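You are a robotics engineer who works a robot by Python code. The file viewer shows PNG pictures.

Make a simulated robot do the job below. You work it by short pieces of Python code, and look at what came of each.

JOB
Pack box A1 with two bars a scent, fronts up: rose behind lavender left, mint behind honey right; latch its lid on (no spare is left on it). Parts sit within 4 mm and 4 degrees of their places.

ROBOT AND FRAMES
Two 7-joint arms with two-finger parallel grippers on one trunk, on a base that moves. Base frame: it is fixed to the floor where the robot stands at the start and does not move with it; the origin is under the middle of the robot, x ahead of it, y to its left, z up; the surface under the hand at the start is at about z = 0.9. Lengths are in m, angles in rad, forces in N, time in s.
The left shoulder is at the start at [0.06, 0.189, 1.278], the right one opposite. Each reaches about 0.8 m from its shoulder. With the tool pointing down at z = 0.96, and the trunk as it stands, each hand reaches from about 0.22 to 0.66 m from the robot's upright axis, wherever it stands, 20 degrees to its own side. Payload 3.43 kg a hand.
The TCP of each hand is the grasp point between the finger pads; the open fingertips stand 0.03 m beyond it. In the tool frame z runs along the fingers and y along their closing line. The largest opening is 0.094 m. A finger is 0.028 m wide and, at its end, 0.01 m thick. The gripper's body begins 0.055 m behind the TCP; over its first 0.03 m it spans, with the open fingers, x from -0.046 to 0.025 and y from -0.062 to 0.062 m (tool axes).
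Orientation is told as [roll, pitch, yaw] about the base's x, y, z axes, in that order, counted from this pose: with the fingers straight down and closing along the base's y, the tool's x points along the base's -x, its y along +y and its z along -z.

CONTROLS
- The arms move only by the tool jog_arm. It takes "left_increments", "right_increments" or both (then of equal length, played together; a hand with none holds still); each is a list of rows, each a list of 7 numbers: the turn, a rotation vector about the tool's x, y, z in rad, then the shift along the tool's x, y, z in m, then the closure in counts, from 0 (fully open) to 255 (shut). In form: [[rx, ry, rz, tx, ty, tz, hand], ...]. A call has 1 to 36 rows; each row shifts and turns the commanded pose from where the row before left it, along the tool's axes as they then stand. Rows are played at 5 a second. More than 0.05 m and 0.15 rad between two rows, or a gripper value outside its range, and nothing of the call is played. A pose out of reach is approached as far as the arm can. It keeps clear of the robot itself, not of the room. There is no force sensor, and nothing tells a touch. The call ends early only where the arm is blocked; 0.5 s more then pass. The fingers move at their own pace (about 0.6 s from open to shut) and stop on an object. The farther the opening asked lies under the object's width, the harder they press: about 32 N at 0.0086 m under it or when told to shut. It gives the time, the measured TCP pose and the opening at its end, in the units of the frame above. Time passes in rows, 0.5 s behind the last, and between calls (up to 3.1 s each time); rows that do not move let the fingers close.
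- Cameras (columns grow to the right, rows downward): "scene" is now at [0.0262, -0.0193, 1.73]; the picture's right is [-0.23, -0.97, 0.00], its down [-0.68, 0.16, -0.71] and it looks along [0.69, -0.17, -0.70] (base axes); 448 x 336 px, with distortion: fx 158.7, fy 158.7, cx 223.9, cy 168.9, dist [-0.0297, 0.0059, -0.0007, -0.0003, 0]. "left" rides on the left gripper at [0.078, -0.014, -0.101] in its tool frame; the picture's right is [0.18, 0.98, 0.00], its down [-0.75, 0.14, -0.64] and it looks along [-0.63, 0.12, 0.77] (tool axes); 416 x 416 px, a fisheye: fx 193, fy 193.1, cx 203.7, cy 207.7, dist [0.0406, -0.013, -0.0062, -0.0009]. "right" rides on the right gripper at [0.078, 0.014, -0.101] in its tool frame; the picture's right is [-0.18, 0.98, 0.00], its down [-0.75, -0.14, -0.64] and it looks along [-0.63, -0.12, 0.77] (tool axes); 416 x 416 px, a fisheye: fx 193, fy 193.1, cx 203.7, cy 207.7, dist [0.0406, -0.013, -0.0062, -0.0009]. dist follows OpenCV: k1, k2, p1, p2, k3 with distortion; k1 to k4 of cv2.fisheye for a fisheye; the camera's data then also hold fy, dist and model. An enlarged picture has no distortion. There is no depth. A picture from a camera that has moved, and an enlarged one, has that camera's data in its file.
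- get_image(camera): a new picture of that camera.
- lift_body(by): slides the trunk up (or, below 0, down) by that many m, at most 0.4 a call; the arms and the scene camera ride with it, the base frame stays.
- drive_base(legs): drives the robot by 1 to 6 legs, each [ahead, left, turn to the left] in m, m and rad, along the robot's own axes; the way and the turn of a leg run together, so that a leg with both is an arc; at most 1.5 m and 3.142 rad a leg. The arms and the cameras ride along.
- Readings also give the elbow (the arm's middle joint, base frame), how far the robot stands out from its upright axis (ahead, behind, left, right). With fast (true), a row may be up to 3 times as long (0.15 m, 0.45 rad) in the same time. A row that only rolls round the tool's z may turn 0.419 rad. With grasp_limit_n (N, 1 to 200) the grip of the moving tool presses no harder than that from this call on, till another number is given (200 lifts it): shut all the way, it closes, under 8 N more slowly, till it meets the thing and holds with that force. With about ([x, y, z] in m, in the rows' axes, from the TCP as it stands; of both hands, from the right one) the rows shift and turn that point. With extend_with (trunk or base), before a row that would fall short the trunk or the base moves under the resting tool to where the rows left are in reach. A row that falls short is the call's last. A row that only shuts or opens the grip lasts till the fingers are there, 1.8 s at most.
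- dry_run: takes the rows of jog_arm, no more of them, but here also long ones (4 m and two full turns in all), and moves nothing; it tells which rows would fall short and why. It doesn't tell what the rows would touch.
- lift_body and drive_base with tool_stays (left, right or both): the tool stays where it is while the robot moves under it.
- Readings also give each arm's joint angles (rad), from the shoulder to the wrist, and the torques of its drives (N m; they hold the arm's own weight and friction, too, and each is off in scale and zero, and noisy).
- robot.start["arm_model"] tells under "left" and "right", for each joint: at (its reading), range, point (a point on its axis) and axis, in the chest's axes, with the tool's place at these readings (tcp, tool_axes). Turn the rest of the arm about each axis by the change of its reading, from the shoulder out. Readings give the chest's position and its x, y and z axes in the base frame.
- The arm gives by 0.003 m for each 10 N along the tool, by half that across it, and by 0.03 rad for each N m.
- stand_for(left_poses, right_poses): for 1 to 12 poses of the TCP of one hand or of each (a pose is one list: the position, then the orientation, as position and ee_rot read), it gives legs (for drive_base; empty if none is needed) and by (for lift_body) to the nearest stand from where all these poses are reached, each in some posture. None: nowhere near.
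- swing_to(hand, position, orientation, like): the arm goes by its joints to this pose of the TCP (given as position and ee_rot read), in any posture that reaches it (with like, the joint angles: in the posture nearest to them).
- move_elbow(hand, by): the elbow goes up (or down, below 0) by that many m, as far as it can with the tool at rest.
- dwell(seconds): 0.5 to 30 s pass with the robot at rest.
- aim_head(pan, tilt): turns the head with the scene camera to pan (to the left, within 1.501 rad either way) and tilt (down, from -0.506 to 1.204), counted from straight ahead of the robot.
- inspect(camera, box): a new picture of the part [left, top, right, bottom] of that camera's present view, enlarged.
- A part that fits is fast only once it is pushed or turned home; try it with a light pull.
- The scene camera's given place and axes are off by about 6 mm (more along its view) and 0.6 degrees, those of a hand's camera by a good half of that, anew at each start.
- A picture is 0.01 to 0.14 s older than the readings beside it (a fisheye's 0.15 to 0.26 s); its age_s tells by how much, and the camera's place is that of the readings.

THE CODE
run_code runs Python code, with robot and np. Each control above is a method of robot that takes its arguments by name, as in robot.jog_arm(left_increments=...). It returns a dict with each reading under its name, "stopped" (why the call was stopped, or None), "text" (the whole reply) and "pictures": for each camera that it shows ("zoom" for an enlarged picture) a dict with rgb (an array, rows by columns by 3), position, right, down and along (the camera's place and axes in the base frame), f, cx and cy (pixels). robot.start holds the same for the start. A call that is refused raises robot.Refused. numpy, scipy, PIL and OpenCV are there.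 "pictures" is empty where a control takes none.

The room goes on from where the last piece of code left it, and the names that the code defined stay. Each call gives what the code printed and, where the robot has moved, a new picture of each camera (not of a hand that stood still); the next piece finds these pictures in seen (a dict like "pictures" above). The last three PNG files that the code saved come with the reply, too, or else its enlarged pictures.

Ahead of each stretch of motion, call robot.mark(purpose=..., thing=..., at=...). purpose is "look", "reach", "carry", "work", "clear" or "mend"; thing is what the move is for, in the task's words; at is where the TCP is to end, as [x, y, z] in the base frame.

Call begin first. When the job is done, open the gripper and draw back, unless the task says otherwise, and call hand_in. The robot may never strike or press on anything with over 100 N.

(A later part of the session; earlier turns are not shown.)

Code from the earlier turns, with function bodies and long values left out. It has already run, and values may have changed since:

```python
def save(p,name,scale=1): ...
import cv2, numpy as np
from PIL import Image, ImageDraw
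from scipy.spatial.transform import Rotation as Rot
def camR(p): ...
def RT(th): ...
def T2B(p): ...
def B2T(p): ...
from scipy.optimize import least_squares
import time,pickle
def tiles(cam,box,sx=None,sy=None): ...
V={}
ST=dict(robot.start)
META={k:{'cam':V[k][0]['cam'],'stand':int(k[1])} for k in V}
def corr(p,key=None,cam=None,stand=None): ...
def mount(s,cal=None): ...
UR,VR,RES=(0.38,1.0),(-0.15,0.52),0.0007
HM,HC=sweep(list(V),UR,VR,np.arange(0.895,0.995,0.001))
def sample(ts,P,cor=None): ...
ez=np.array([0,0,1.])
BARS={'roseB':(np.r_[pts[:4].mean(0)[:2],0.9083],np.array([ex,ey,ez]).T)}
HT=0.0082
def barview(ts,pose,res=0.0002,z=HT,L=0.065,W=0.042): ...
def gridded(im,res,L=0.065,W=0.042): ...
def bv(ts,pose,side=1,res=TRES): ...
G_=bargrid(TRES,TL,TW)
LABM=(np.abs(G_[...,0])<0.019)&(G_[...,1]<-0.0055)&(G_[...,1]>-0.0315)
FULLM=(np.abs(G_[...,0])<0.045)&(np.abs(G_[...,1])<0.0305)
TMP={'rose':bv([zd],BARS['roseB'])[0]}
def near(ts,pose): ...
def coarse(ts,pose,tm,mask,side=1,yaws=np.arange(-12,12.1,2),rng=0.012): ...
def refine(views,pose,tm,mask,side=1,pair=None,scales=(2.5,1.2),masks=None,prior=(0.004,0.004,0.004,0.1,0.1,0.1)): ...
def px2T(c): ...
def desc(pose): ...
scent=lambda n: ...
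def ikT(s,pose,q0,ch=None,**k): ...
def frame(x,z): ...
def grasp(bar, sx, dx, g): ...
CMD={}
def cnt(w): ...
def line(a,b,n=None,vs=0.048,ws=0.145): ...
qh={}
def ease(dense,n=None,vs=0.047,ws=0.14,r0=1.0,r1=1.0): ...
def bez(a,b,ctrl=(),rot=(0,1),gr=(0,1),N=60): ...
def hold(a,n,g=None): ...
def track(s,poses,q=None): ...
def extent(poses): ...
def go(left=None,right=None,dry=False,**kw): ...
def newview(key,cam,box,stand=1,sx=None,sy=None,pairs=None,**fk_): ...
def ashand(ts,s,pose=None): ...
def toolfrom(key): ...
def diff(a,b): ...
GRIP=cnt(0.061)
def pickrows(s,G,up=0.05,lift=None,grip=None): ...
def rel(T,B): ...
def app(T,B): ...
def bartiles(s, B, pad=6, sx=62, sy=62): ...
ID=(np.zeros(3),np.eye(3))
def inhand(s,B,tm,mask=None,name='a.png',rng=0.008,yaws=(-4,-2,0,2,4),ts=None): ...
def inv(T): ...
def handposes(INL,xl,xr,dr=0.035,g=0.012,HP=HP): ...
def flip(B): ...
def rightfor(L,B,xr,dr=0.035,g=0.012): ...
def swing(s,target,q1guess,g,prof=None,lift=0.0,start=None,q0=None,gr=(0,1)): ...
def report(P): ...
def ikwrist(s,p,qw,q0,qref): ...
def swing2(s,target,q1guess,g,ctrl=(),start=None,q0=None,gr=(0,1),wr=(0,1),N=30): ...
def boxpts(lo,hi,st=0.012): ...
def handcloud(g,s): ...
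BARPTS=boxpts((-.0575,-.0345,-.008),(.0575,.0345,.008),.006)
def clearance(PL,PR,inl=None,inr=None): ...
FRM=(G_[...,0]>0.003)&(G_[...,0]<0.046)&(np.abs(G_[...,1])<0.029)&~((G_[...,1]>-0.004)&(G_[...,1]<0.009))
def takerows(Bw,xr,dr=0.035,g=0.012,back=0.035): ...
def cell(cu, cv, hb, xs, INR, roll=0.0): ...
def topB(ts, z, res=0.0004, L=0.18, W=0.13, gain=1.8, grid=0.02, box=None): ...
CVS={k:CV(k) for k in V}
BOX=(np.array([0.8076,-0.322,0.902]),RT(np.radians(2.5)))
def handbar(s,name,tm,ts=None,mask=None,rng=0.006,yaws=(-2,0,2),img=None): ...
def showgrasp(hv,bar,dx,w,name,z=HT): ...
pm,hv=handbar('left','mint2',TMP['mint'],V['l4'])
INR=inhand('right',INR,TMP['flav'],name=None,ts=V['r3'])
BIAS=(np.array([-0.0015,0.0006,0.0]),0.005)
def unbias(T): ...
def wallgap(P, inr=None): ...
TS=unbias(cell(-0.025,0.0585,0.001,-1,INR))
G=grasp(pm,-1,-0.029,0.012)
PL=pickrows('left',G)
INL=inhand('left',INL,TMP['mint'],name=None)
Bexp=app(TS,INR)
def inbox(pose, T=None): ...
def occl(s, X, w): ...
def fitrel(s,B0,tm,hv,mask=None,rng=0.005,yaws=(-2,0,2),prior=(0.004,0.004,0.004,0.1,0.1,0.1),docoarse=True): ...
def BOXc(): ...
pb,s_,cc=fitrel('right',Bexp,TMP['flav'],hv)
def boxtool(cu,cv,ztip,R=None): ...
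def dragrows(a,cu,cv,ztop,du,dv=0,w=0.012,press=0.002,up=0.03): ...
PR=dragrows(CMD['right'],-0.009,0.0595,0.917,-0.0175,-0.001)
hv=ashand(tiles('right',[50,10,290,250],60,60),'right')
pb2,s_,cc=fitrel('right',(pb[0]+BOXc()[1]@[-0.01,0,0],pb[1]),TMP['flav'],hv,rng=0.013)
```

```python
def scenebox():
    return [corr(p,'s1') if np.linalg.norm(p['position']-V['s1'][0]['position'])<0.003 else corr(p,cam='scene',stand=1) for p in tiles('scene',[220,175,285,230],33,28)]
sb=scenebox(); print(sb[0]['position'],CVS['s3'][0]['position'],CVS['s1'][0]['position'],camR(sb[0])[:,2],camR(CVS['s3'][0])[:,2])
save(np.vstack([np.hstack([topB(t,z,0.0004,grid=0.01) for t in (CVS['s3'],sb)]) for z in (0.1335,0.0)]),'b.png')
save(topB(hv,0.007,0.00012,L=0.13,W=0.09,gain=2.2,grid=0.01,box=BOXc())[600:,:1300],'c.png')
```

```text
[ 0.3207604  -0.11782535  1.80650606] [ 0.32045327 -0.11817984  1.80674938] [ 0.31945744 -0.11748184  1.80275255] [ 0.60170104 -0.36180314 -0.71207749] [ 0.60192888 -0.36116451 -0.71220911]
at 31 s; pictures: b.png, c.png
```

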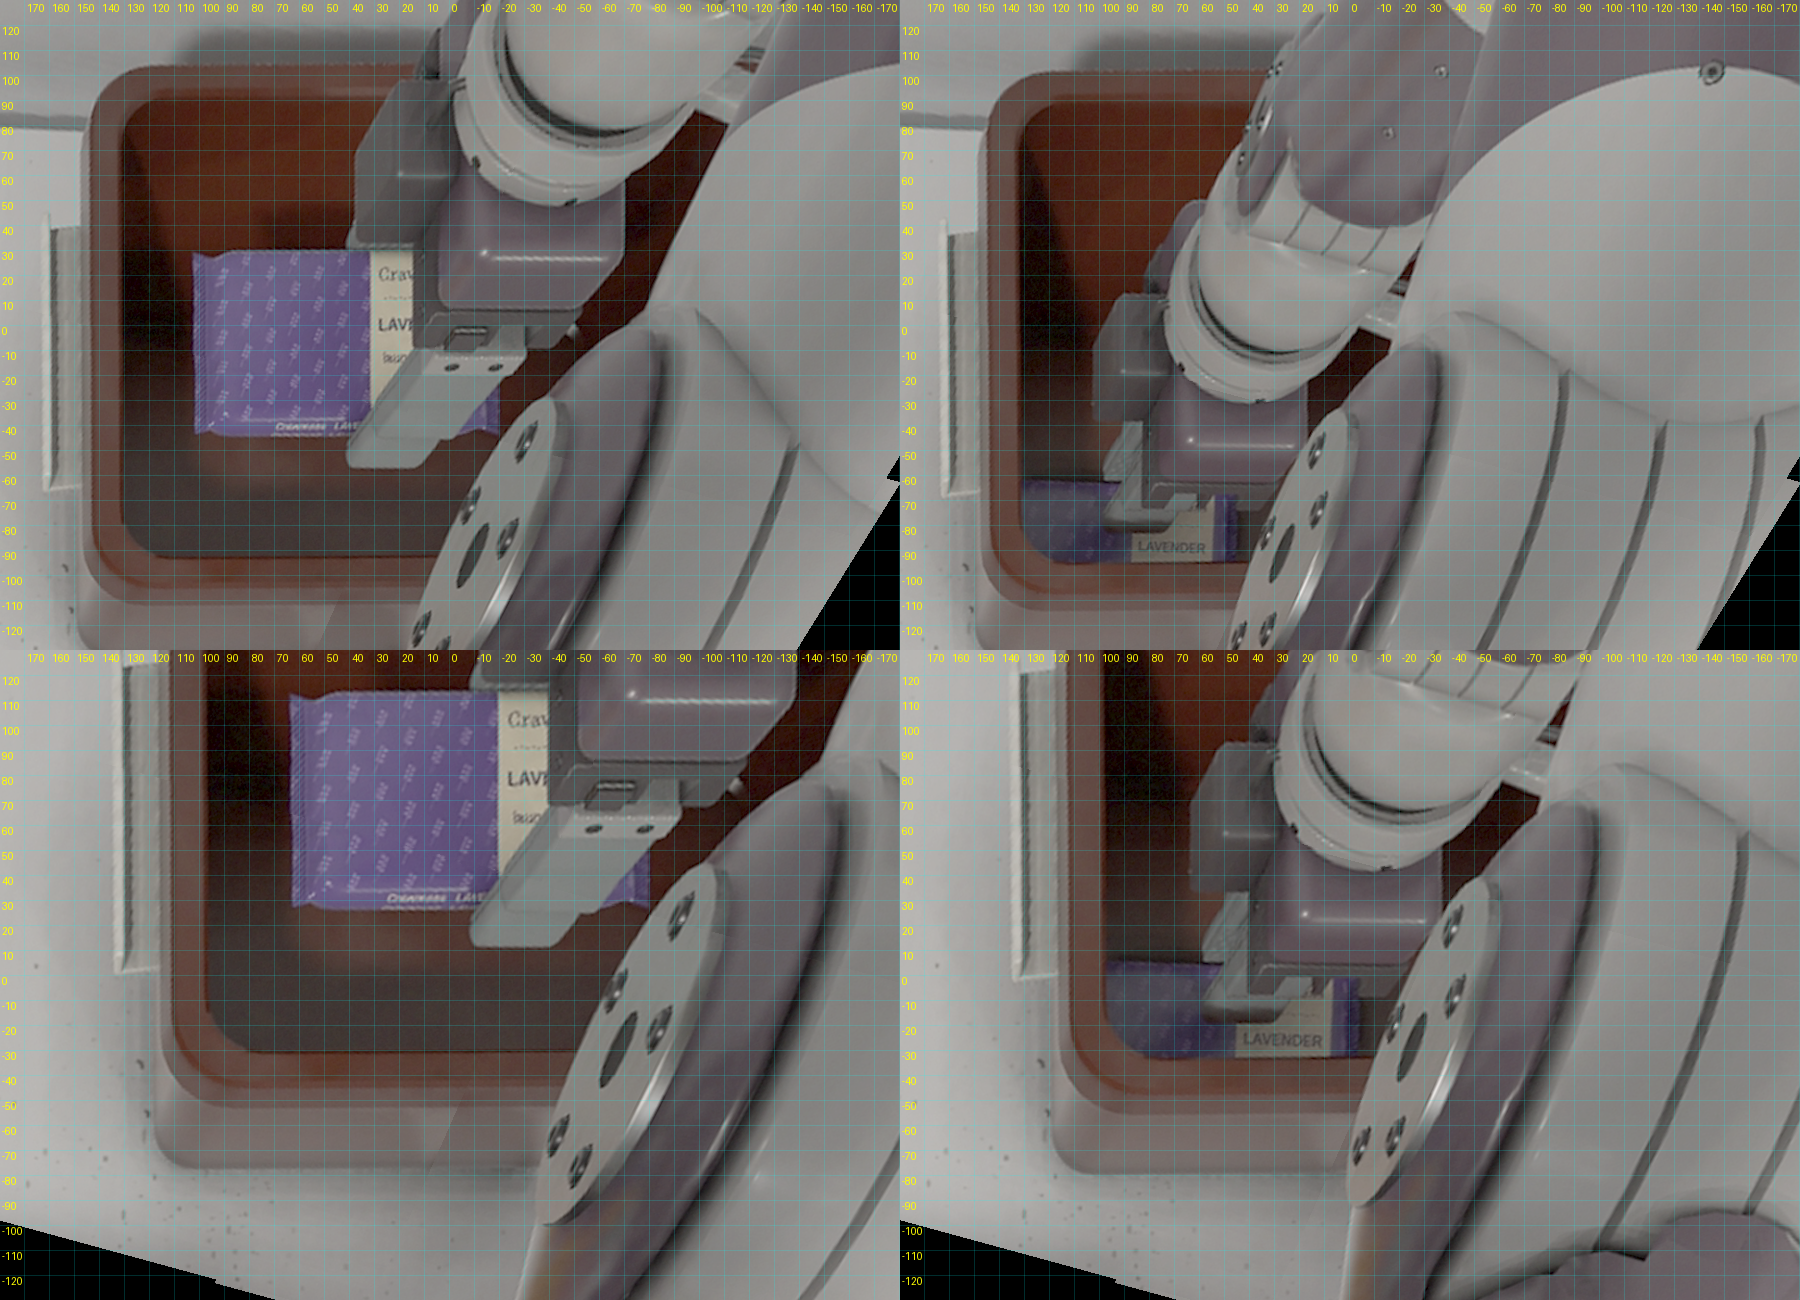

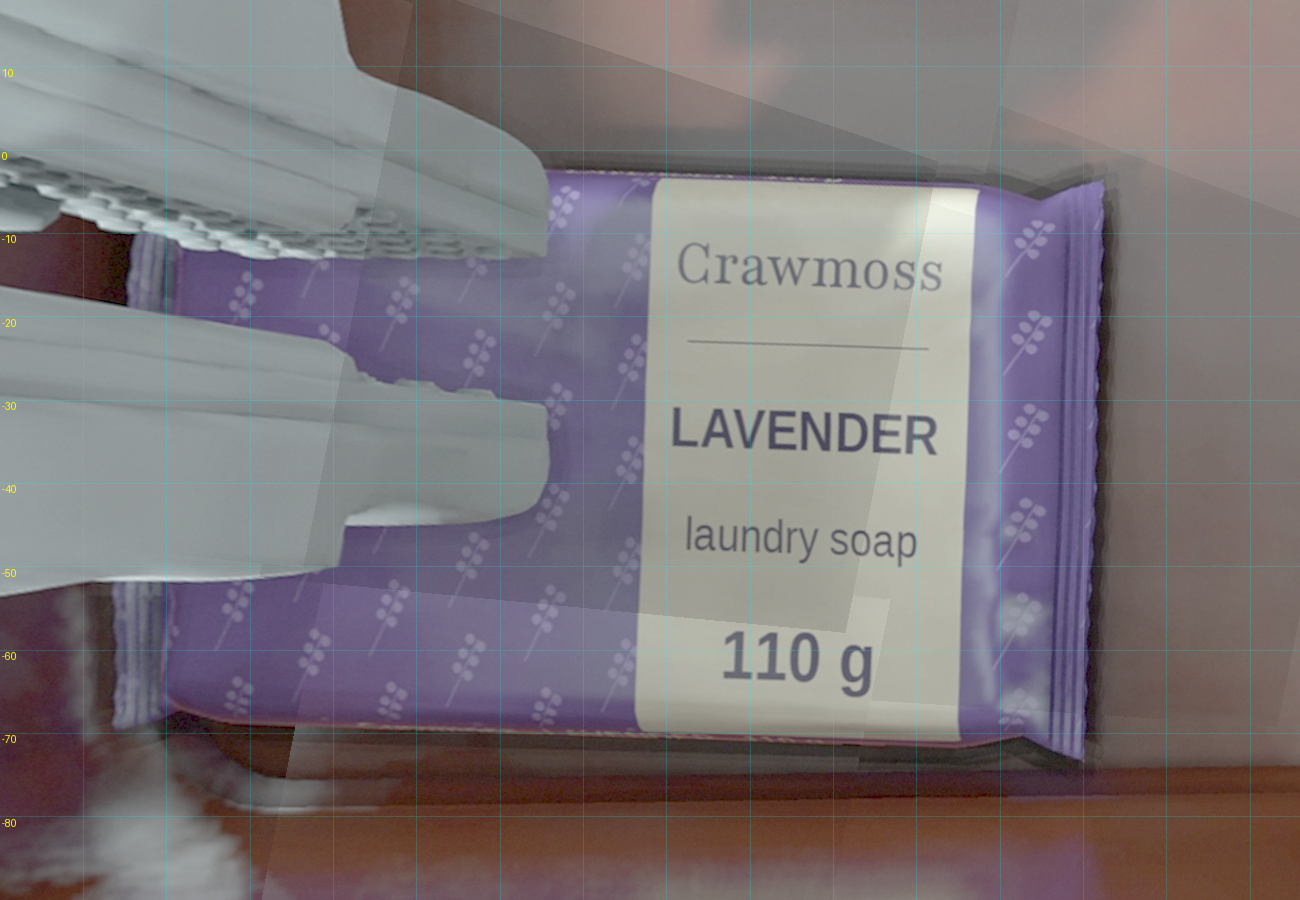

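```python
def patchB(ts,cu,cv,z,r=0.025,res=0.0001,gain=2.2,box=None,grid=0.005):
    box=box or BOXc(); Y,X=np.meshgrid(np.arange(cv+r,cv-r,-res)[:int(2*r/res)],np.arange(cu+r,cu-r,-res)[:int(2*r/res)])
    im=sample(ts,T2B(np.stack([X,Y,np.full_like(X,z)],-1)@box[1].T+box[0])); im=(255*(im/255.)**(1/gain)).astype(np.uint8)
    I=Image.fromarray(im); d=ImageDraw.Draw(I,'RGBA')
    for x in np.arange(np.ceil((cu-r)/grid)*grid,cu+r,grid): d.line([(0,(cu+r-x)/res),(I.width,(cu+r-x)/res)],fill=(0,255,255,45)); d.text((2,(cu+r-x)/res),'%d'%round(x*1e3),fill=(255,255,0))
    for y in np.arange(np.ceil((cv-r)/grid)*grid,cv+r,grid): d.line([((cv+r-y)/res,0),((cv+r-y)/res,I.height)],fill=(0,255,255,45)); d.text(((cv+r-y)/res+2,2),'%d'%round(y*1e3),fill=(255,255,0))
    return np.array(I)
V['r4']=tiles('right',[50,10,290,250],48,48); META['r4']={'cam':'right','stand':1,'cmd':CMD['right']}; hv=ashand(V['r4'],'right')
h3=ashand(V['r3'],'right',META['r3']['cmd'])
save(np.vstack([np.hstack([patchB(hv,0.06,0.1,-0.001),patchB(hv,0.06,-0.1,-0.001),patchB(h3,0.06,-0.1,-0.001)]),np.hstack([patchB(hv,-0.06,0.1,-0.001),patchB(hv,-0.06,0.1,0.007),patchB(h3,-0.06,-0.1,-0.001)])]),'a.png')
```

```text
at 31 s; pictures: a.png
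```

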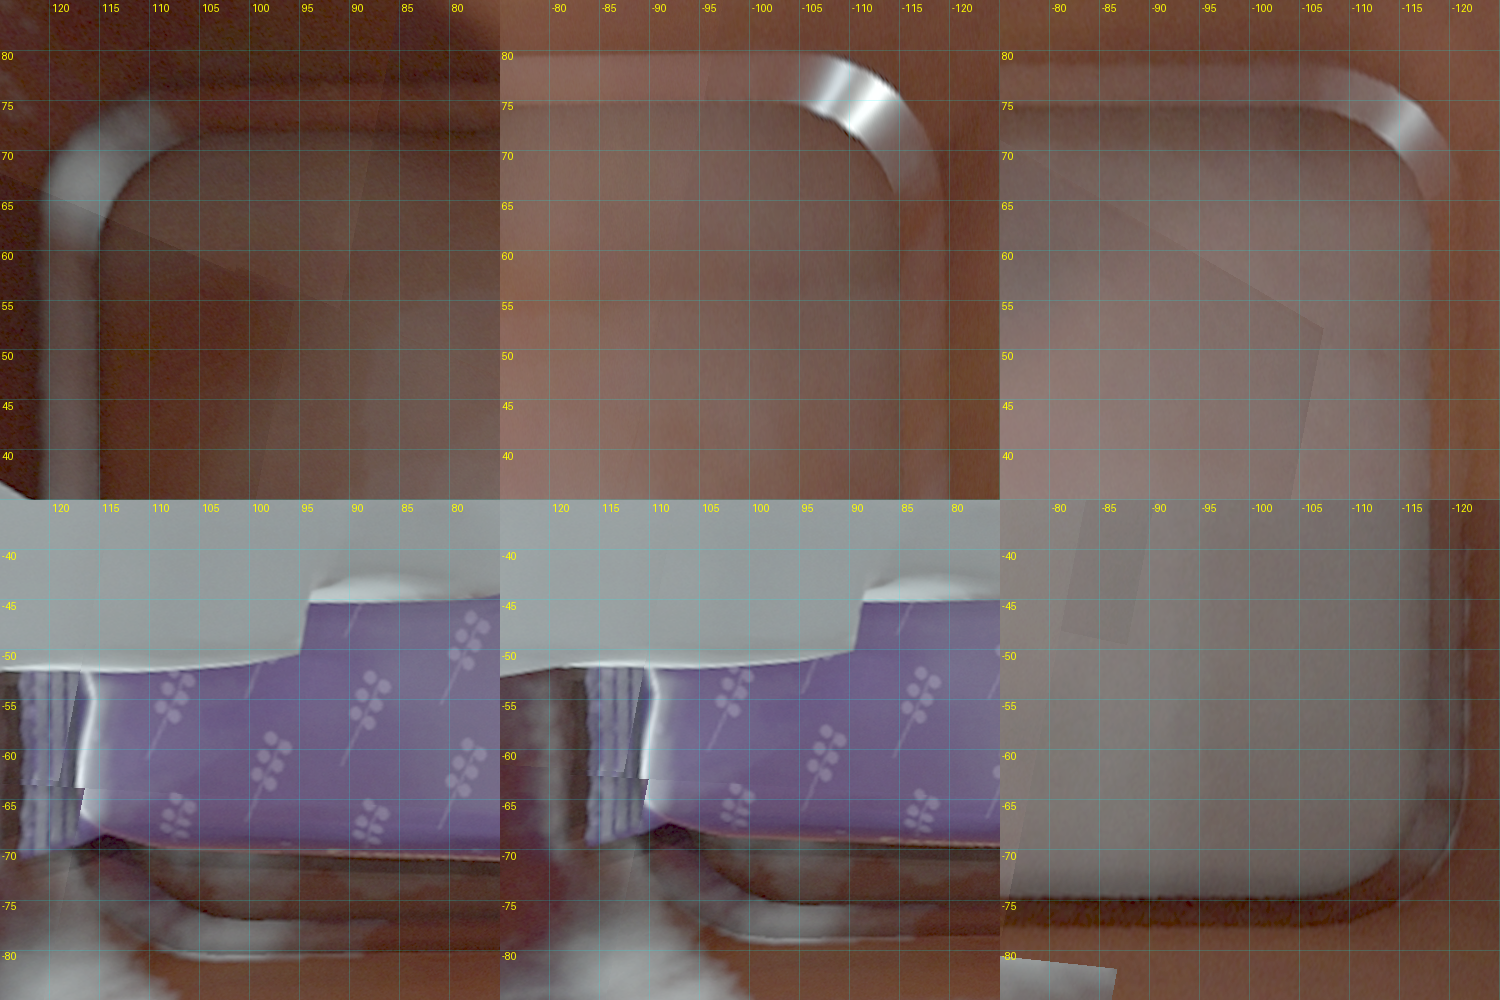

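```python
MORE={'lav3':((618,545),(648,522)),'mintC':((397,637),(385,605)),'mintX':((535,318),(500,316)),'roseE':((620,313),(615,280)),'roseF':((750,250),(783,257)),'honey6':((1027,513),(1062,510)),'honey7':((1018,855),(1053,853)),'honey8':((903,835),(918,803)),'mintF':((845,135),(851,100)),'honey9':((403,279),(400,245)),'honey10':((395,538),(392,503))}
t0=time.time()
for n,(a,b) in MORE.items():
    c=px2T(b); ey=c-px2T(a); ey/=np.linalg.norm(ey); lab=px2T(a)
    P=lab+boxpts((-.009,-.009,0),(.009,.009,0),0.002); z=HM[((UR[1]-P[:,0])/RES).astype(int),((VR[1]-P[:,1])/RES).astype(int)]; A=np.c_[P[:,:2]-c[:2],np.ones(len(P))]
    r_=least_squares(lambda k:A@k-z,[0,0,np.median(z)],loss='cauchy',f_scale=0.001).x; nn=np.array([-r_[0],-r_[1],1]); nn/=np.linalg.norm(nn)
    R=frame(np.cross(ey,ez),nn); pose=(np.r_[c[:2],r_[2]-0.001]-HT*nn,R)
    ks=['r1','s1','l0'] if n in('honey7','honey8') else ['l1','r1','s1']
    try:
        s_,pose=coarse(near(CVS[ks[0]],pose),pose,TMP[scent(n)],LABM,rng=0.01)
        pose,cc=refine([CVS[k] for k in ks],pose,TMP[scent(n)],FULLM,scales=(1.5,)); BARS[n]=pose; print(n,round(s_,2),desc(pose),cc,round(time.time()-t0))
    except Exception as e: print(n,e)
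def sdf(X,hl=(0.05,0.034,0.0082)):
    q=np.abs(X)-hl; return np.linalg.norm(np.maximum(q,0),axis=1)+np.minimum(q.max(1),0)
CR=np.vstack([boxpts((s*.0575,-.034,0),(s*.0575,.034,0),0.002) for s in (1,-1)]); BD=boxpts((-.05,-.034,-.0082),(.05,.034,.0082),0.002); BD=BD[sdf(BD)>-1e-4]
for a in BARS:
    for b in BARS:
        if a==b: continue
        T=rel(BARS[b],BARS[a]); dc=sdf(CR@T[1].T+T[0]).min(); db=sdf(BD@T[1].T+T[0]).min()
        if dc<0.004: print(a,'end to',b,'mm',round(dc*1e3,1),' body',round(db*1e3,1))
for a in BARS:
    z=(BD@BARS[a][1].T+BARS[a][0])[:,2].min()
    if z<0.904: print(a,'lowest body point',round(z,4),'tilt',np.degrees(np.arcsin(BARS[a][1][2,:2])).round(1))
```

```text
lav3 0.34 p [0.7266 0.1789 0.9294] yaw -137.0  long-tilt -5.6  cross-tilt 8.6 [0.13, 0.16, 0.15] 12
mintC 0.86 p [0.6753 0.3128 0.9073] yaw -68.1  long-tilt 0.1  cross-tilt -0.2 [0.62, 0.65, 0.76] 24
mintX 0.86 p [0.8292 0.2498 0.9286] yaw -1.1  long-tilt -0.3  cross-tilt -8.8 [0.58, 0.63, 0.59] 32
roseE 0.96 p [0.8501 0.1867 0.9075] yaw -84.7  long-tilt 0.0  cross-tilt -0.5 [0.64, 0.51, 0.62] 41
roseF 0.89 p [0.8604 0.0971 0.9169] yaw 168.7  long-tilt 11.0  cross-tilt 0.0 [0.91, 0.29, 0.84] 49
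honey6 0.84 p [ 0.7243 -0.0531  0.9233] yaw -175.6  long-tilt 0.1  cross-tilt 0.2 [0.69, 0.72, 0.76] 58
honey7 0.93 p [ 0.5371 -0.0484  0.9212] yaw -179.0  long-tilt -17.4  cross-tilt 0.1 [0.89, 0.53, 0.74] 65
honey8 0.64 p [0.5661 0.0286 0.9065] yaw -114.3  long-tilt 2.0  cross-tilt -2.6 [0.43, 0.33, 0.4] 74
mintF 0.66 p [0.9466 0.0607 0.9079] yaw -101.1  long-tilt -0.2  cross-tilt 0.3 [0.42, 0.1, 0.79] 81
honey9 0.62 p [0.8701 0.3044 0.9084] yaw -85.7  long-tilt 3.6  cross-tilt -0.0 [0.36, 0.15, 0.32] 89
honey10 0.3 p [0.7316 0.2989 0.9348] yaw -83.5  long-tilt 46.1  cross-tilt -4.5 [0.11, 0.01, 0.02] 99
honey1 end to mint2 mm 0.2  body 0.8
honey1 end to honey10 mm -5.4  body -8.2
lav2 end to lav3 mm -0.0  body -7.0
lav4 end to honey6 mm 1.6  body 2.3
honey3 end to honey4 mm 0.8  body 0.0
honey4 end to honey5 mm 3.7  body -1.4
honey4 end to honey7 mm 1.2  body 1.7
honey5 end to roseC mm 2.2  body 7.7
honey5 end to lav4 mm 2.1  body 6.0
honey5 end to honey3 mm 1.0  body 4.1
roseA end to mintC mm 3.1  body 9.6
lav3 end to honey1 mm 1.8  body -4.6
mintC end to mintT mm 0.7  body 8.2
roseE end to roseF mm 0.9  body -1.2
roseF end to lav2 mm 1.5  body 0.3
roseF end to mintF mm 1.1  body 6.9
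honey7 end to honey4 mm 1.7  body 1.7
honey8 end to honey7 mm -0.7  body -1.6
honey10 end to mintC mm 3.0  body -8.2
roseB lowest body point 0.9001 tilt [ 0. -0.]
mintB lowest body point 0.9002 tilt [10.9 -0.4]
mintT lowest body point 0.9002 tilt [-0.  0.]
roseA lowest body point 0.9001 tilt [0. 0.]
mintC lowest body point 0.899 tilt [ 0.1 -0.2]
roseE lowest body point 0.899 tilt [ 0.  -0.5]
roseF lowest body point 0.8992 tilt [11.  0.]
honey7 lowest body point 0.8984 tilt [-17.4   0.1]
honey8 lowest body point 0.895 tilt [ 2.  -2.6]
mintF lowest body point 0.8994 tilt [-0.2  0.3]
honey9 lowest body point 0.8971 tilt [ 3.6 -0. ]
honey10 lowest body point 0.8905 tilt [46.1 -4.5]
at 31 s; pictures: none, as the robot has not moved
```

```python
BOX=app(BOX,(np.array([-0.0012,0,-0.001]),RT(np.radians(0.8))))
def boxR(xs): return frame(BOXc()[1]@np.array([0,xs,0.]),[0,0,-1])
def pushrows(a,sgn,cv,u_from,u_to,htip,xs,hclear,w=0.004):
    # closed fingers push a bar's inner long edge toward sgn*u; u_from/u_to: place of that edge in the box
    g=cnt(w); R=boxR(xs); f=w/2+0.0098; z0=BOX[0][2]
    A=boxtool(u_from-sgn*(f+0.004),cv,z0+hclear,R)+(g,); Bp=boxtool(u_from-sgn*(f+0.004),cv,z0+htip,R)+(g,); C=boxtool(u_to-sgn*f,cv,z0+htip,R)+(g,)
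    P=ease(bez(a,A,gr=(0,0.5)),vs=0.035,r0=0.5)+ease(bez(A,Bp),vs=0.02,r0=0.5)+ease(bez(Bp,C),vs=0.007)+hold(C,1)
    return P
PR=pushrows(CMD['right'],-1,0.066,0.0032,-0.0025,0.004,-1,0.026)
out=boxtool(0.005,0.05,BOX[0][2]+0.15,boxR(-1))+(cnt(0.03),)
PR+=ease(bez(PR[-1],out,[PR[-1][0]+BOXc()[1]@[0.004,0,0.05]],gr=(0.5,1)))
print(wallgap(PR))
robot.mark(purpose='work',thing='lavender bar, squared in its corner of box A1',at=T2B(PR[-6][0]).tolist())
r=go(right=PR)
def rimfit(hv,box,show=None):
    # fit the rim's outer outline: shift, yaw and height
    a,b,rc,zr=0.1035,0.143,0.024,0.1345; pts=[];nr=[]
    for t in np.linspace(-1,1,41):
        for s in (1,-1): pts+=[(s*a,t*(b-rc))]; nr+=[(s,0)]
    for t in np.linspace(-1,1,25):
        for s in (1,-1): pts+=[(t*(a-rc),s*b)]; nr+=[(0,s)]
    pts=np.array(pts); nr=np.array(nr,float); d=np.arange(-0.008,0.00801,0.0002); tg=np.c_[-nr[:,1],nr[:,0]]; acc=0
    cam=(B2T(hv[0]['position'])-box[0])@box[1]
    for o in (-0.001,0,0.001):
        X=pts[:,None]+nr[:,None]*d[None,:,None]+tg[:,None]*o; W=np.concatenate([X,np.full(X.shape[:2]+(1,),zr)],-1)@box[1].T+box[0]; acc=acc+sample(hv,T2B(W)).astype(float)/3
    Tt=rel(CMD['right'],ID); hid=occl('right',W@Tt[1].T+Tt[0],ST['right_gripper_width']).any(1)
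    red=(acc[...,0]+6)/(acc[...,1:].mean(-1)+6); L=np.log(acc[...,1:].mean(-1)+10)-0.5*np.log(red); gL=cv2.GaussianBlur(np.gradient(L,axis=1),(5,1),1.0)
    k=gL[:,3:-3].argmax(1)+3; ok=(acc.sum(-1).min(1)>0)&~hid&(gL[np.arange(len(k)),k]>0.05)&(red[np.arange(len(k)),np.maximum(k-12,0)]>1.08)&(red[np.arange(len(k)),np.minimum(k+8,len(d)-1)]<1.08)
    E=pts+nr*d[k][:,None]
    def f(x):
        Q=cam[:2]+(E[ok]-cam[:2])*(cam[2]-zr-x[3])/(cam[2]-zr); Q=(Q-x[:2])@RT(x[2])[:2,:2]; return np.r_[((Q-pts[ok])*nr[ok]).sum(1),x[3]*0.3,x[1]*0.02]
    r=least_squares(f,np.zeros(4),loss='cauchy',f_scale=0.0004); x=r.x
    print('rim: du %.1f dv %.1f yaw %.2f dz %.1f'%(x[0]*1e3,x[1]*1e3,np.degrees(x[2]),x[3]*1e3),'pts',[int((ok&(nr==n).all(1)).sum()) for n in [(1,0),(-1,0),(0,1),(0,-1)]],'res',round(np.median(np.abs(r.fun))*1e3,2))
    return app(box,(np.array([x[0],x[1],0]),RT(x[2])))
def inb(pose,box):
    p,R=rel(box,pose); return 'u %.1f v %.1f h %.1f yaw %.1f tilt %s'%(p[0]*1e3,p[1]*1e3,p[2]*1e3-8.2,(np.degrees(np.arctan2(R[1,0],R[0,0])))%180-90,np.degrees(np.arcsin(R[2,:2])).round(1))
hv=ashand(tiles('right',[30,0,370,250],57,63),'right'); bx=rimfit(hv,BOXc())
pb3,s_,cc=fitrel('right',pb2,TMP['flav'],hv,rng=0.006,yaws=(0,2,4),prior=(0.004,0.004,0.001,0.02,0.02,0.1)); print(cc,inb(pb3,bx)); save(topB(hv,0.006,0.0003,L=0.15,W=0.1,gain=2.0,grid=0.01,box=bx),'a.png')
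```

```text
[22, 19, 17, 16, 15, 15, 15, 15, 15, 17, 48, 55, 62, 99]
right at [ 0.8092 -0.275   1.0822] off mm [-1.1 -2.5  1.2] mrad [5. 2. 2.] width 0.0301 q [0.223, 1.023, -0.077, 1.696, 0.01, 0.501, -1.857]
14 rows, t 34.1
rim: du 0.3 dv 0.0 yaw 0.01 dz -0.5 pts [39, 22, 0, 0] res 0.09
[0.8] u -37.2 v 57.4 h 1.6 yaw -1.1 tilt [-1.3  0.6]
at 34 s; pictures: scene, right, a.png
```

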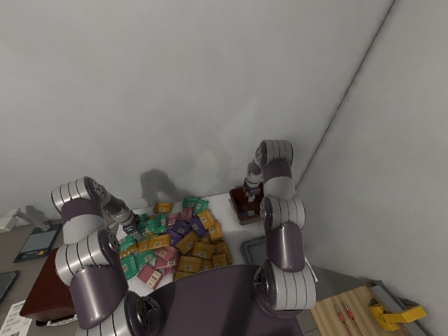

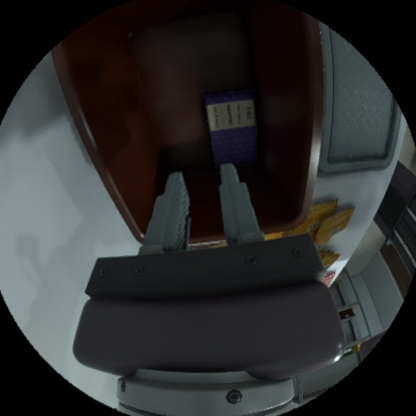

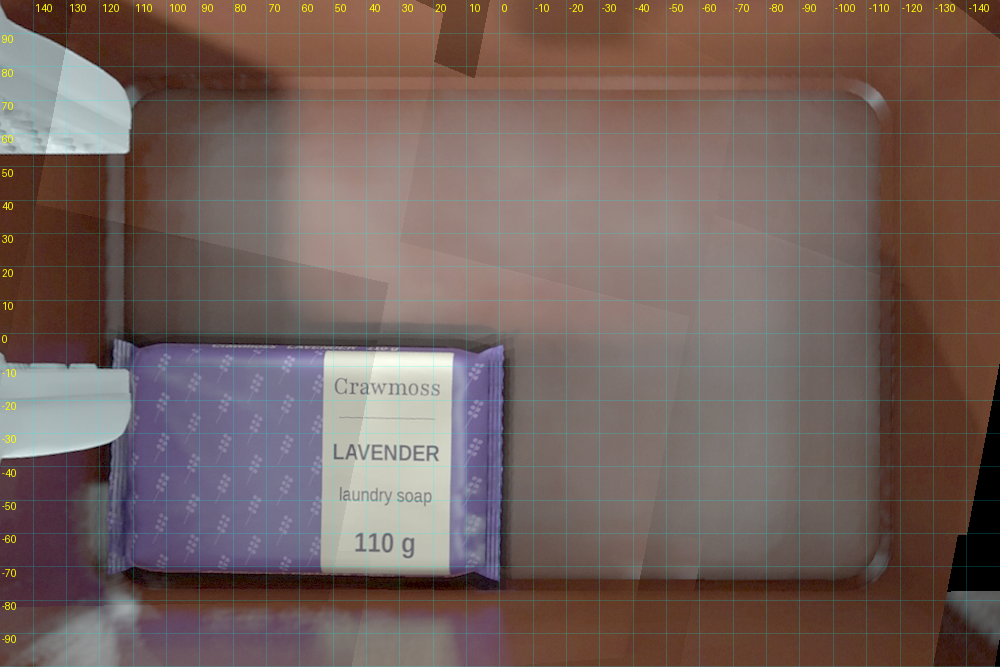

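```python
PLACED={'lav1':rel(bx,pb3)}
def worldgap(P,s,inh=None):
    # least height of the hand over the box (outside view) and pile, mm
    out=[]
    for p,R,g in P:
        A=handcloud(g,s)
        if inh is not None: A=np.vstack([A,BARPTS@inh[1].T+inh[0]])
        W=A@R.T+p; X=(W-BOX[0])@BOX[1]; inbx=(np.abs(X[:,0])<0.115)&(np.abs(X[:,1])<0.18)
        fl=np.where(inbx,BOX[0][2]+0.136,np.where(W[:,1]>0.5,1.045,np.where(W[:,1]>-0.12,0.96,0.925)))
        out.append(int(1e3*min((W[:,2]-fl).min(),1.0-W[:,0].max())))
    return out
def plan_hand(INL,xl,xr,cl=None,cr=None,wrl=(0,1),wrr=(0,1)):
    L,Rg,B=handposes(INL,xl,xr); Rpre=(Rg[0]-Rg[1][:,2]*0.05,Rg[1]); a=CMD['left'][0]; b=CMD['right'][0]
    dL,QL=swing2('left',L,qh['left',xl],GRIP,cl or [[(2*a[0]+L[0][0])/3,0.8*a[1]+0.03,1.15]],wr=wrl); dR,QR=swing2('right',Rpre,qh['right',xr],cnt(0.086),cr or [[0.77,0.8*b[1],1.2]],wr=wrr,gr=(0.2,0.6))
    n=max(len(ease(dL)),len(ease(dR))); PR=ease(dR,n); PL=ease(dL,n); print(len(ease(dL)),len(ease(dR)),'rel',rel(Rg,B)[0].round(4))
    print('hands',clearance(PL,PR,INL)); print('L',worldgap(PL,'left',INL)); print('R',worldgap(PR,'right')); print(QL[::10].round(2),QR[::10].round(2)); go(PL,PR,dry=True); return PL,PR,L
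PL,PR,L=plan_hand(INL,1,-1)
```

```text
19 24 rel [-0.0045  0.      0.0262]
hands [489 472 452 439 419 397 376 347 316 285 255 227 202 180 158 136 118 102
  89  79  69  58  46  39]
L [25, 33, 42, 50, 59, 69, 78, 88, 97, 107, 116, 124, 129, 134, 138, 143, 147, 151, 154, 158, 160, 159, 158, 158]
R [20, 34, 46, 55, 61, 66, 71, 77, 84, 91, 100, 97, 93, 90, 87, 84, 86, 86, 86, 88, 86, 82, 84, 82]
[[ 0.35  1.15 -0.    1.63  0.08  0.38 -1.73]
 [ 0.29  0.76  0.16  2.09 -0.5  -0.27 -1.65]
 [ 0.35  0.68  0.31  2.19 -1.08 -0.93 -1.56]
 [ 0.08  1.03  0.36  1.66 -1.66 -1.58 -1.48]] [[ 0.22  1.03 -0.08  1.69  0.01  0.5  -1.86]
 [ 0.18  0.63  0.1   2.16 -0.62 -0.19 -0.71]
 [ 0.38  0.59  0.26  2.24 -1.25 -0.88  0.44]
 [ 0.31  1.    0.38  1.74 -1.88 -1.57  1.59]]
24 rows: every row is in reach
at 34 s; pictures: scene
```

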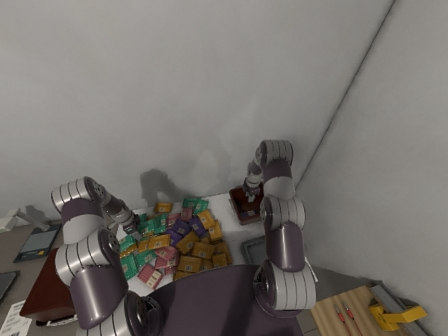

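```python
robot.mark(purpose='carry',thing='mint bar, turned over from hand to hand',at=T2B(L[0]).tolist())
r=go(PL,PR)
def seefront(key=None,img='a.png'):
    F0=rel(CMD['right'],flip(app(CMD['left'],INL))); ts=ashand(bartiles('right',F0),'right',ID)
    tm,mask=(TMP[key],FULLM) if key in TMP else (TMP['flav'],FRM)
    s_,F=coarse(ts,F0,tm,mask,yaws=(-2,0,2),rng=0.007); F,cc=refine([ts],F,tm,mask,prior=(0.004,0.004,0.002,0.015,0.015,0.1))
    print('front: moved mm',((F[0]-F0[0])*1e3).round(1),'deg',np.degrees(Rot.from_matrix(F[1]@F0[1].T).as_rotvec()).round(1),round(float(s_),2),cc)
    if key and key not in TMP: TMP[key]=bv(ts,F)[0]
    if img: save(gridded(barview(ts,F,0.0002,z=0,L=0.07,W=0.05),0.0002,L=0.07,W=0.05),img)
    return F
FR=seefront('fmint')
```

```text
left at [0.7297 0.0242 1.1709] off mm [-0.7 -1.   0.8] mrad [ 1. -2.  1.] width 0.0682 q [0.08, 1.15, 0.119, 1.817, -1.653, -1.574, -1.518]
right at [ 0.6934 -0.0769  1.1729] off mm [-2.3 -0.7  2.2] mrad [2. 5. 2.] width 0.0855 q [0.318, 1.201, -0.024, 1.986, -1.888, -1.557, 1.546]
24 rows, t 39.6
front: moved mm [ 0.1 -2.6  0.7] deg [ 0.1 -0.1 -0.6] 0.45 [0.87]
at 40 s; pictures: scene, right, left, a.png
```

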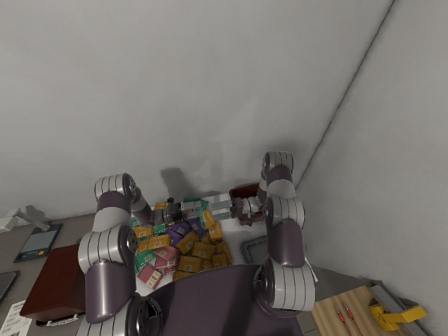

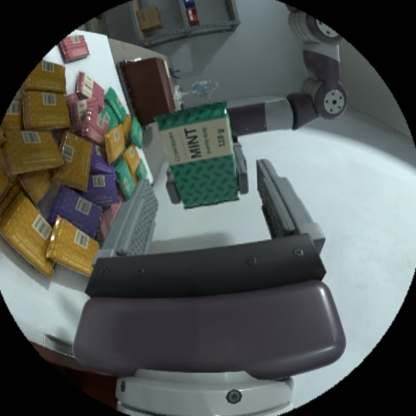

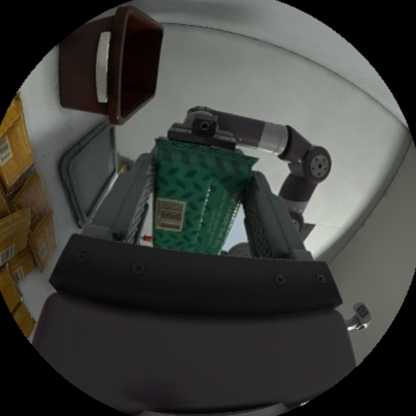

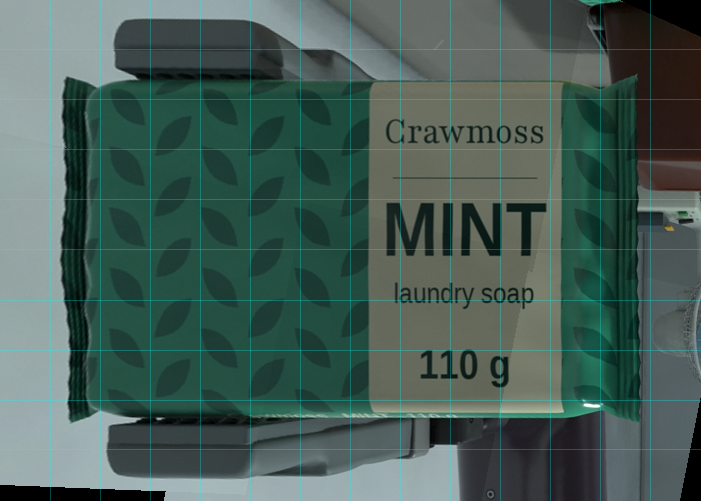

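```python
def cellc(cu,cv,hb,xs,INR,roll=0.0,box=None):
    box=box or BOXc(); sx=np.sign(INR[1][0,0])*xs; Rb=box[1]@Rot.from_euler('y',roll).as_matrix()@np.array([[0,sx,0],[-sx,0,0],[0,0,1.]]).T
    return app((box[0]+box[1]@np.array([cu,cv,hb+HT]),Rb),inv(INR))
def take_and_go(FR,xr,cu,cv,nextL,qLg,g=0.012,ctrlL=None,gL=0.082):
    global INR
    Fw=app(CMD['right'],FR); PL,PR,Rg=takerows(flip(Fw),xr,g=g,back=0.02); INR=rel(Rg,Fw); PL=PL[:len(PR)+2]; PR=PR+hold(PR[-1],2)
    qL0=ikT('left',PL[-1],ST['left_joint angles'])[0]; qR0=ikT('right',PR[-1],ST['right_joint angles'])[0]
    TR=cellc(cu,cv,0.165,-xr,INR)
    dL,QL=swing2('left',nextL,qLg,cnt(gL),ctrlL or [[PL[-1][0][0],0.12,1.17],[nextL[0][0],max(nextL[0][1],0.1),1.15]],start=PL[-1],q0=qL0,wr=(0.04,1))
    dR,QR=swing2('right',TR,[0.3,1,0.1,1.4,0,0.6,-1.5*xr],GRIP,[[0.75,0.6*TR[0][1],1.19]],start=PR[-1],q0=qR0)
    n=max(len(ease(dL)),len(ease(dR))); PL+=ease(dL,n,r0=0.5); PR+=ease(dR,n)
    print('hands',clearance(PL,PR)); print('bar-left',clearance(PL[-n:],PR[-n:],None,INR)[:6]); print('L',worldgap(PL,'left')); print('R',worldgap(PR,'right',INR)); print(QL[::10].round(2),QR[::10].round(2)); go(PL,PR,dry=True)
    return PL,PR,TR
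G=grasp(BARS['honey1'],-1,-0.02,0.012)
PL,PR,TR=take_and_go(FR,-1,0.026,-0.0585,(G[0]-G[1][:,2]*0.05,G[1]),[0.17,1,0.2,1.6,0.1,0.4,-1.9])
```

```text
hands [ 32  13   8   8   8   7   7   7   6  20  40  61  82 106 134 166 203 243
 278 295 314 336 355 381 412 450 494 515]
bar-left [ 18  38  60  82 104 127]
L [158, 158, 158, 158, 158, 158, 158, 153, 153, 152, 151, 150, 148, 145, 143, 140, 137, 133, 128, 123, 116, 108, 98, 87, 75, 53, 30, 18]
R [81, 80, 79, 80, 80, 80, 80, 80, 80, 85, 94, 100, 105, 109, 98, 85, 80, 71, 68, 64, 61, 57, 52, 48, 42, 37, 32, 29]
[[ 0.11  1.16  0.11  1.8  -1.68 -1.58 -1.5 ]
 [ 0.25  0.69  0.2   2.3  -1.14 -0.94 -1.64]
 [ 0.15  0.61  0.2   2.21 -0.53 -0.22 -1.79]
 [ 0.23  1.01  0.21  1.63  0.09  0.51 -1.94]] [[ 0.16  1.2  -0.01  2.01 -1.73 -1.55  1.49]
 [ 0.3   0.66  0.06  2.38 -1.15 -0.79  1.37]
 [ 0.23  0.64  0.07  2.09 -0.58 -0.02  1.24]
 [ 0.4   1.04  0.05  1.31 -0.    0.74  1.12]]
28 rows: every row is in reach
at 40 s; pictures: scene
```

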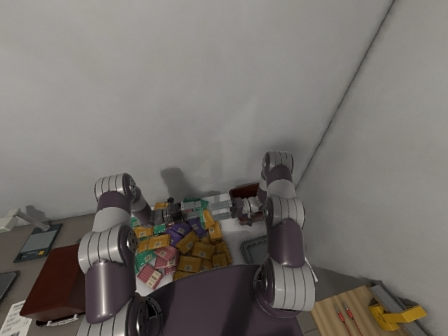

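```python
robot.mark(purpose='carry',thing='mint bar to box A1, back right',at=T2B(TR[0]-[0,0,0.165]).tolist())
r=go(PL,PR)
def hoverR(key,img='b.png',z=0.006):
    global INR,hvR
    ts=tiles('right',[30,0,370,250],57,63); hvR=ashand(ts,'right')
    INR=inhand('right',INR,TMP[key],name=None,ts=ts,rng=0.004,yaws=(-1,0,1)); bx=rimfit(hvR,BOXc())
    if img: save(topB(hvR,z,0.0003,L=0.15,W=0.1,gain=2.0,grid=0.01,box=bx),img)
    return bx
bx=hoverR('fmint')
pm,hv=handbar('left','honey1',TMP['honey']); showgrasp(hv,pm,-0.02,0.082,'a.png')
```

```text
left at [0.7305 0.2718 1.0183] off mm [-1.4 -2.2 -0.3] mrad [ 3. -3. -4.] width 0.0823 q [0.225, 1.086, 0.042, 1.738, 0.094, 0.475, -1.944]
right at [ 0.8362 -0.3766  1.1013] off mm [-0.6 -1.3  0.9] mrad [-0.  3. -0.] width 0.0685 q [0.408, 1.154, -0.188, 1.445, -0.005, 0.73, 1.115]
28 rows, t 46.8
right bar in tool [-4.6  0.1 28.9] turn from expected deg [-0.2 -0.1  0.1] fit 0.77 [0.95]
rim: du 0.0 dv 1.1 yaw -0.11 dz -1.0 pts [29, 31, 0, 1] res 0.07
map  p [0.7167 0.2474 0.9461] yaw -92.6  long-tilt 5.7  cross-tilt -10.5
hand p [0.7183 0.2492 0.944 ] yaw -92.6  long-tilt 6.2  cross-tilt -10.8 0.8 [0.86]
at 47 s; pictures: scene, right, left, b.png, a.png
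```

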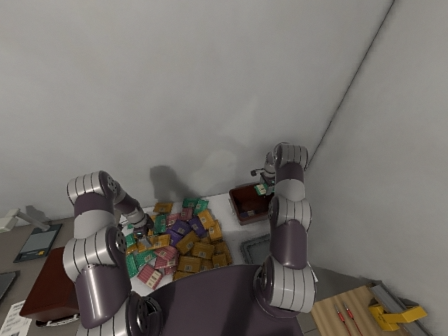

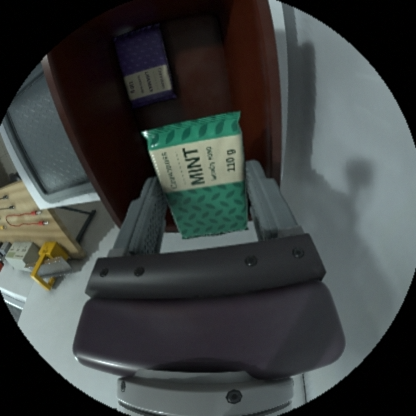

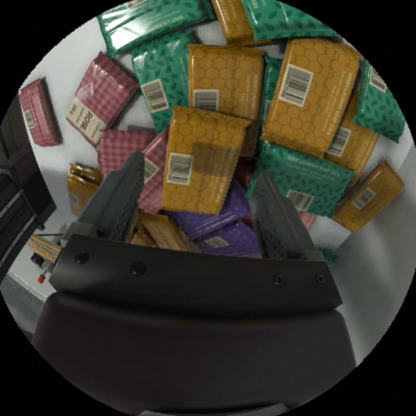

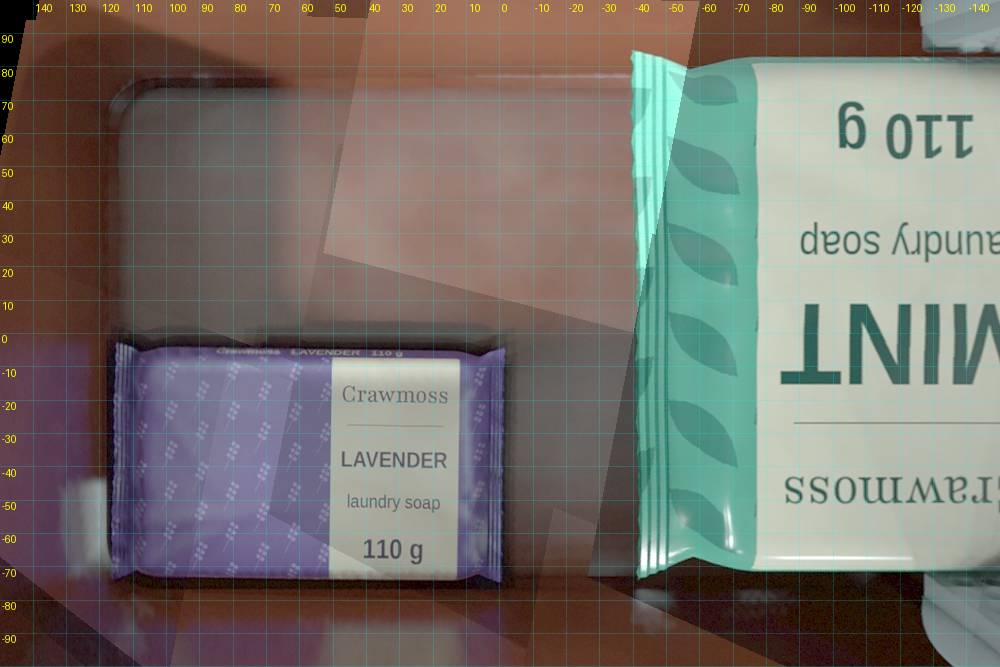

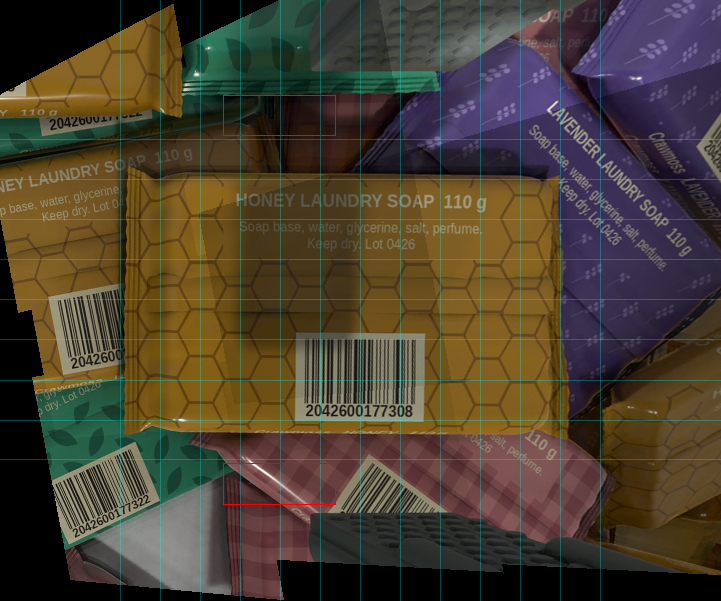

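```python
BXC=bx
def BOXc(): return BXC
def wallgap(P,inr=None):
    out=[]
    for p,R,g in P:
        A=handcloud(g,'right')
        if inr is not None and g>=GRIP-0.01 and g<=GRIP+0.01: A=np.vstack([A,BARPTS@inr[1].T+inr[0]])
        X=(A@R.T+p-BXC[0])@BXC[1]; X=X[X[:,2]<0.136]
        if len(X)==0: out.append(99); continue
        out.append(round(1e3*float(min((0.077+0.108*X[:,2]-np.abs(X[:,0])).min(),(0.1177+0.095*X[:,2]-np.abs(X[:,1])).min())),1))
    return out
def setrows(cu,cv,hb,xs,roll=0.0,wopen=0.074,rise=0.024,shift=0.0):
    TS=cellc(cu,cv,hb,xs,INR,roll); a=CMD['right']; b=TS+(GRIP,); inw=-np.sign(cu)*BXC[1][:,0]
    P=ease(bez(a,b,[TS[0]+inw*0.003+[0,0,0.12],TS[0]+inw*0.001+[0,0,0.03]],rot=(0,0.6)),vs=0.035,r1=2.5)+hold(b,1)+hold(b,2,cnt(wopen))
    up=(TS[0]-TS[1][:,2]*rise+inw*shift,TS[1],cnt(wopen)); return P+line(P[-1],up,2)+hold(up,1),TS
def outrows(a,xs,cv,w=0.03):
    out=boxtool(0.0,cv,BXC[0][2]+0.15,boxR(xs))+(cnt(w),)
    back=-np.sign(((a[0]-BXC[0])@BXC[1])[0])*0.0
    return out
PR,TS=setrows(0.027,-0.0595,0.0012,1)
PR+=pushrows(PR[-1],1,-0.060,-0.0075,0.0040,0.004,1,0.029)
out=boxtool(-0.005,-0.05,BXC[0][2]+0.15,boxR(1))+(cnt(0.03),); PR+=ease(bez(PR[-1],out,[PR[-1][0]+BXC[1]@[-0.004,0,0.05]],gr=(0.5,1)))
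print(len(PR),wallgap(PR,INR))
G=grasp(pm,-1,-0.02,0.012); INL=rel(G,pm); CMDL=CMD['left']; PL=pickrows('left',G,lift=-G[1][:,2]*0.03+[0,0,0.025]); PL=[(p,R,cnt(0.079) if g<GRIP-1 else g) for p,R,g in PL]
robot.mark(purpose='carry',thing='mint bar into box A1; left hand takes a honey bar',at=T2B(TS[0]).tolist())
r=go(PL,PR)
INL=inhand('left',INL,TMP['honey'],name=None)
def survey(items,z=0.006,img='a.png'):
    global hvR
    hvR=ashand(tiles('right',[30,0,370,250],57,63),'right'); bx=rimfit(hvR,BXC)
    for n,key,B0 in items:
        pb,s_,cc=fitrel('right',app(bx,B0),TMP[key],hvR,rng=0.008,yaws=(-3,-1.5,0,1.5,3),prior=(0.004,0.004,0.002,0.04,0.04,0.1)); PLACED[n]=rel(bx,pb); print(n,s_,cc,inb(pb,bx))
    save(topB(hvR,z,0.0003,L=0.15,W=0.1,gain=2.0,grid=0.01,box=bx),img); return bx
B0=rel(BXC,app(TS,INR)); B0=(np.array([0.0385,-0.0595,0.0082]),B0[1])
bx=survey([('mint1','fmint',B0),('lav1','flav',PLACED['lav1'])])
```

```text
29 [99, 11.6, 8.8, 5.9, 3.2, 1.4, 0.8, 0.8, 1.9, 1.9, 3.2, 4.4, 4.4, 26.1, 23.7, 14.0, 13.1, 11.9, 11.3, 13.9, 19.1, 20.2, 20.2, 20.2, 22.2, 51.4, 57.6, 62.5, 99]
left at [0.7287 0.2753 1.0209] off mm [-1.4  0.9 -0.9] mrad [ 1. -5.  1.] width 0.0685 q [0.236, 1.066, 0.063, 1.735, 0.106, 0.487, -1.965]
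right at [ 0.805  -0.3767  1.0825] off mm [-0.4 -5.   1.5] mrad [-1. -2.  3.] width 0.0302 q [0.433, 1.059, -0.047, 1.532, 0.002, 0.593, 1.086]
29 rows, t 53.1
left bar in tool [-21.9   0.2  25.9] turn from expected deg [-0.4  0.2 -0.1] fit 0.78 [0.81]
rim: du 3.1 dv -0.0 yaw 0.59 dz -1.7 pts [35, 30, 0, 0] res 0.07
mint1 0.85 [0.93] u 36.2 v -56.3 h 0.9 yaw 2.1 tilt [-0.1  0.8]
lav1 0.7 [0.75] u -37.4 v 58.1 h 3.1 yaw -0.9 tilt [-0.2  1.9]
at 53 s; pictures: scene, right, left, a.png
```

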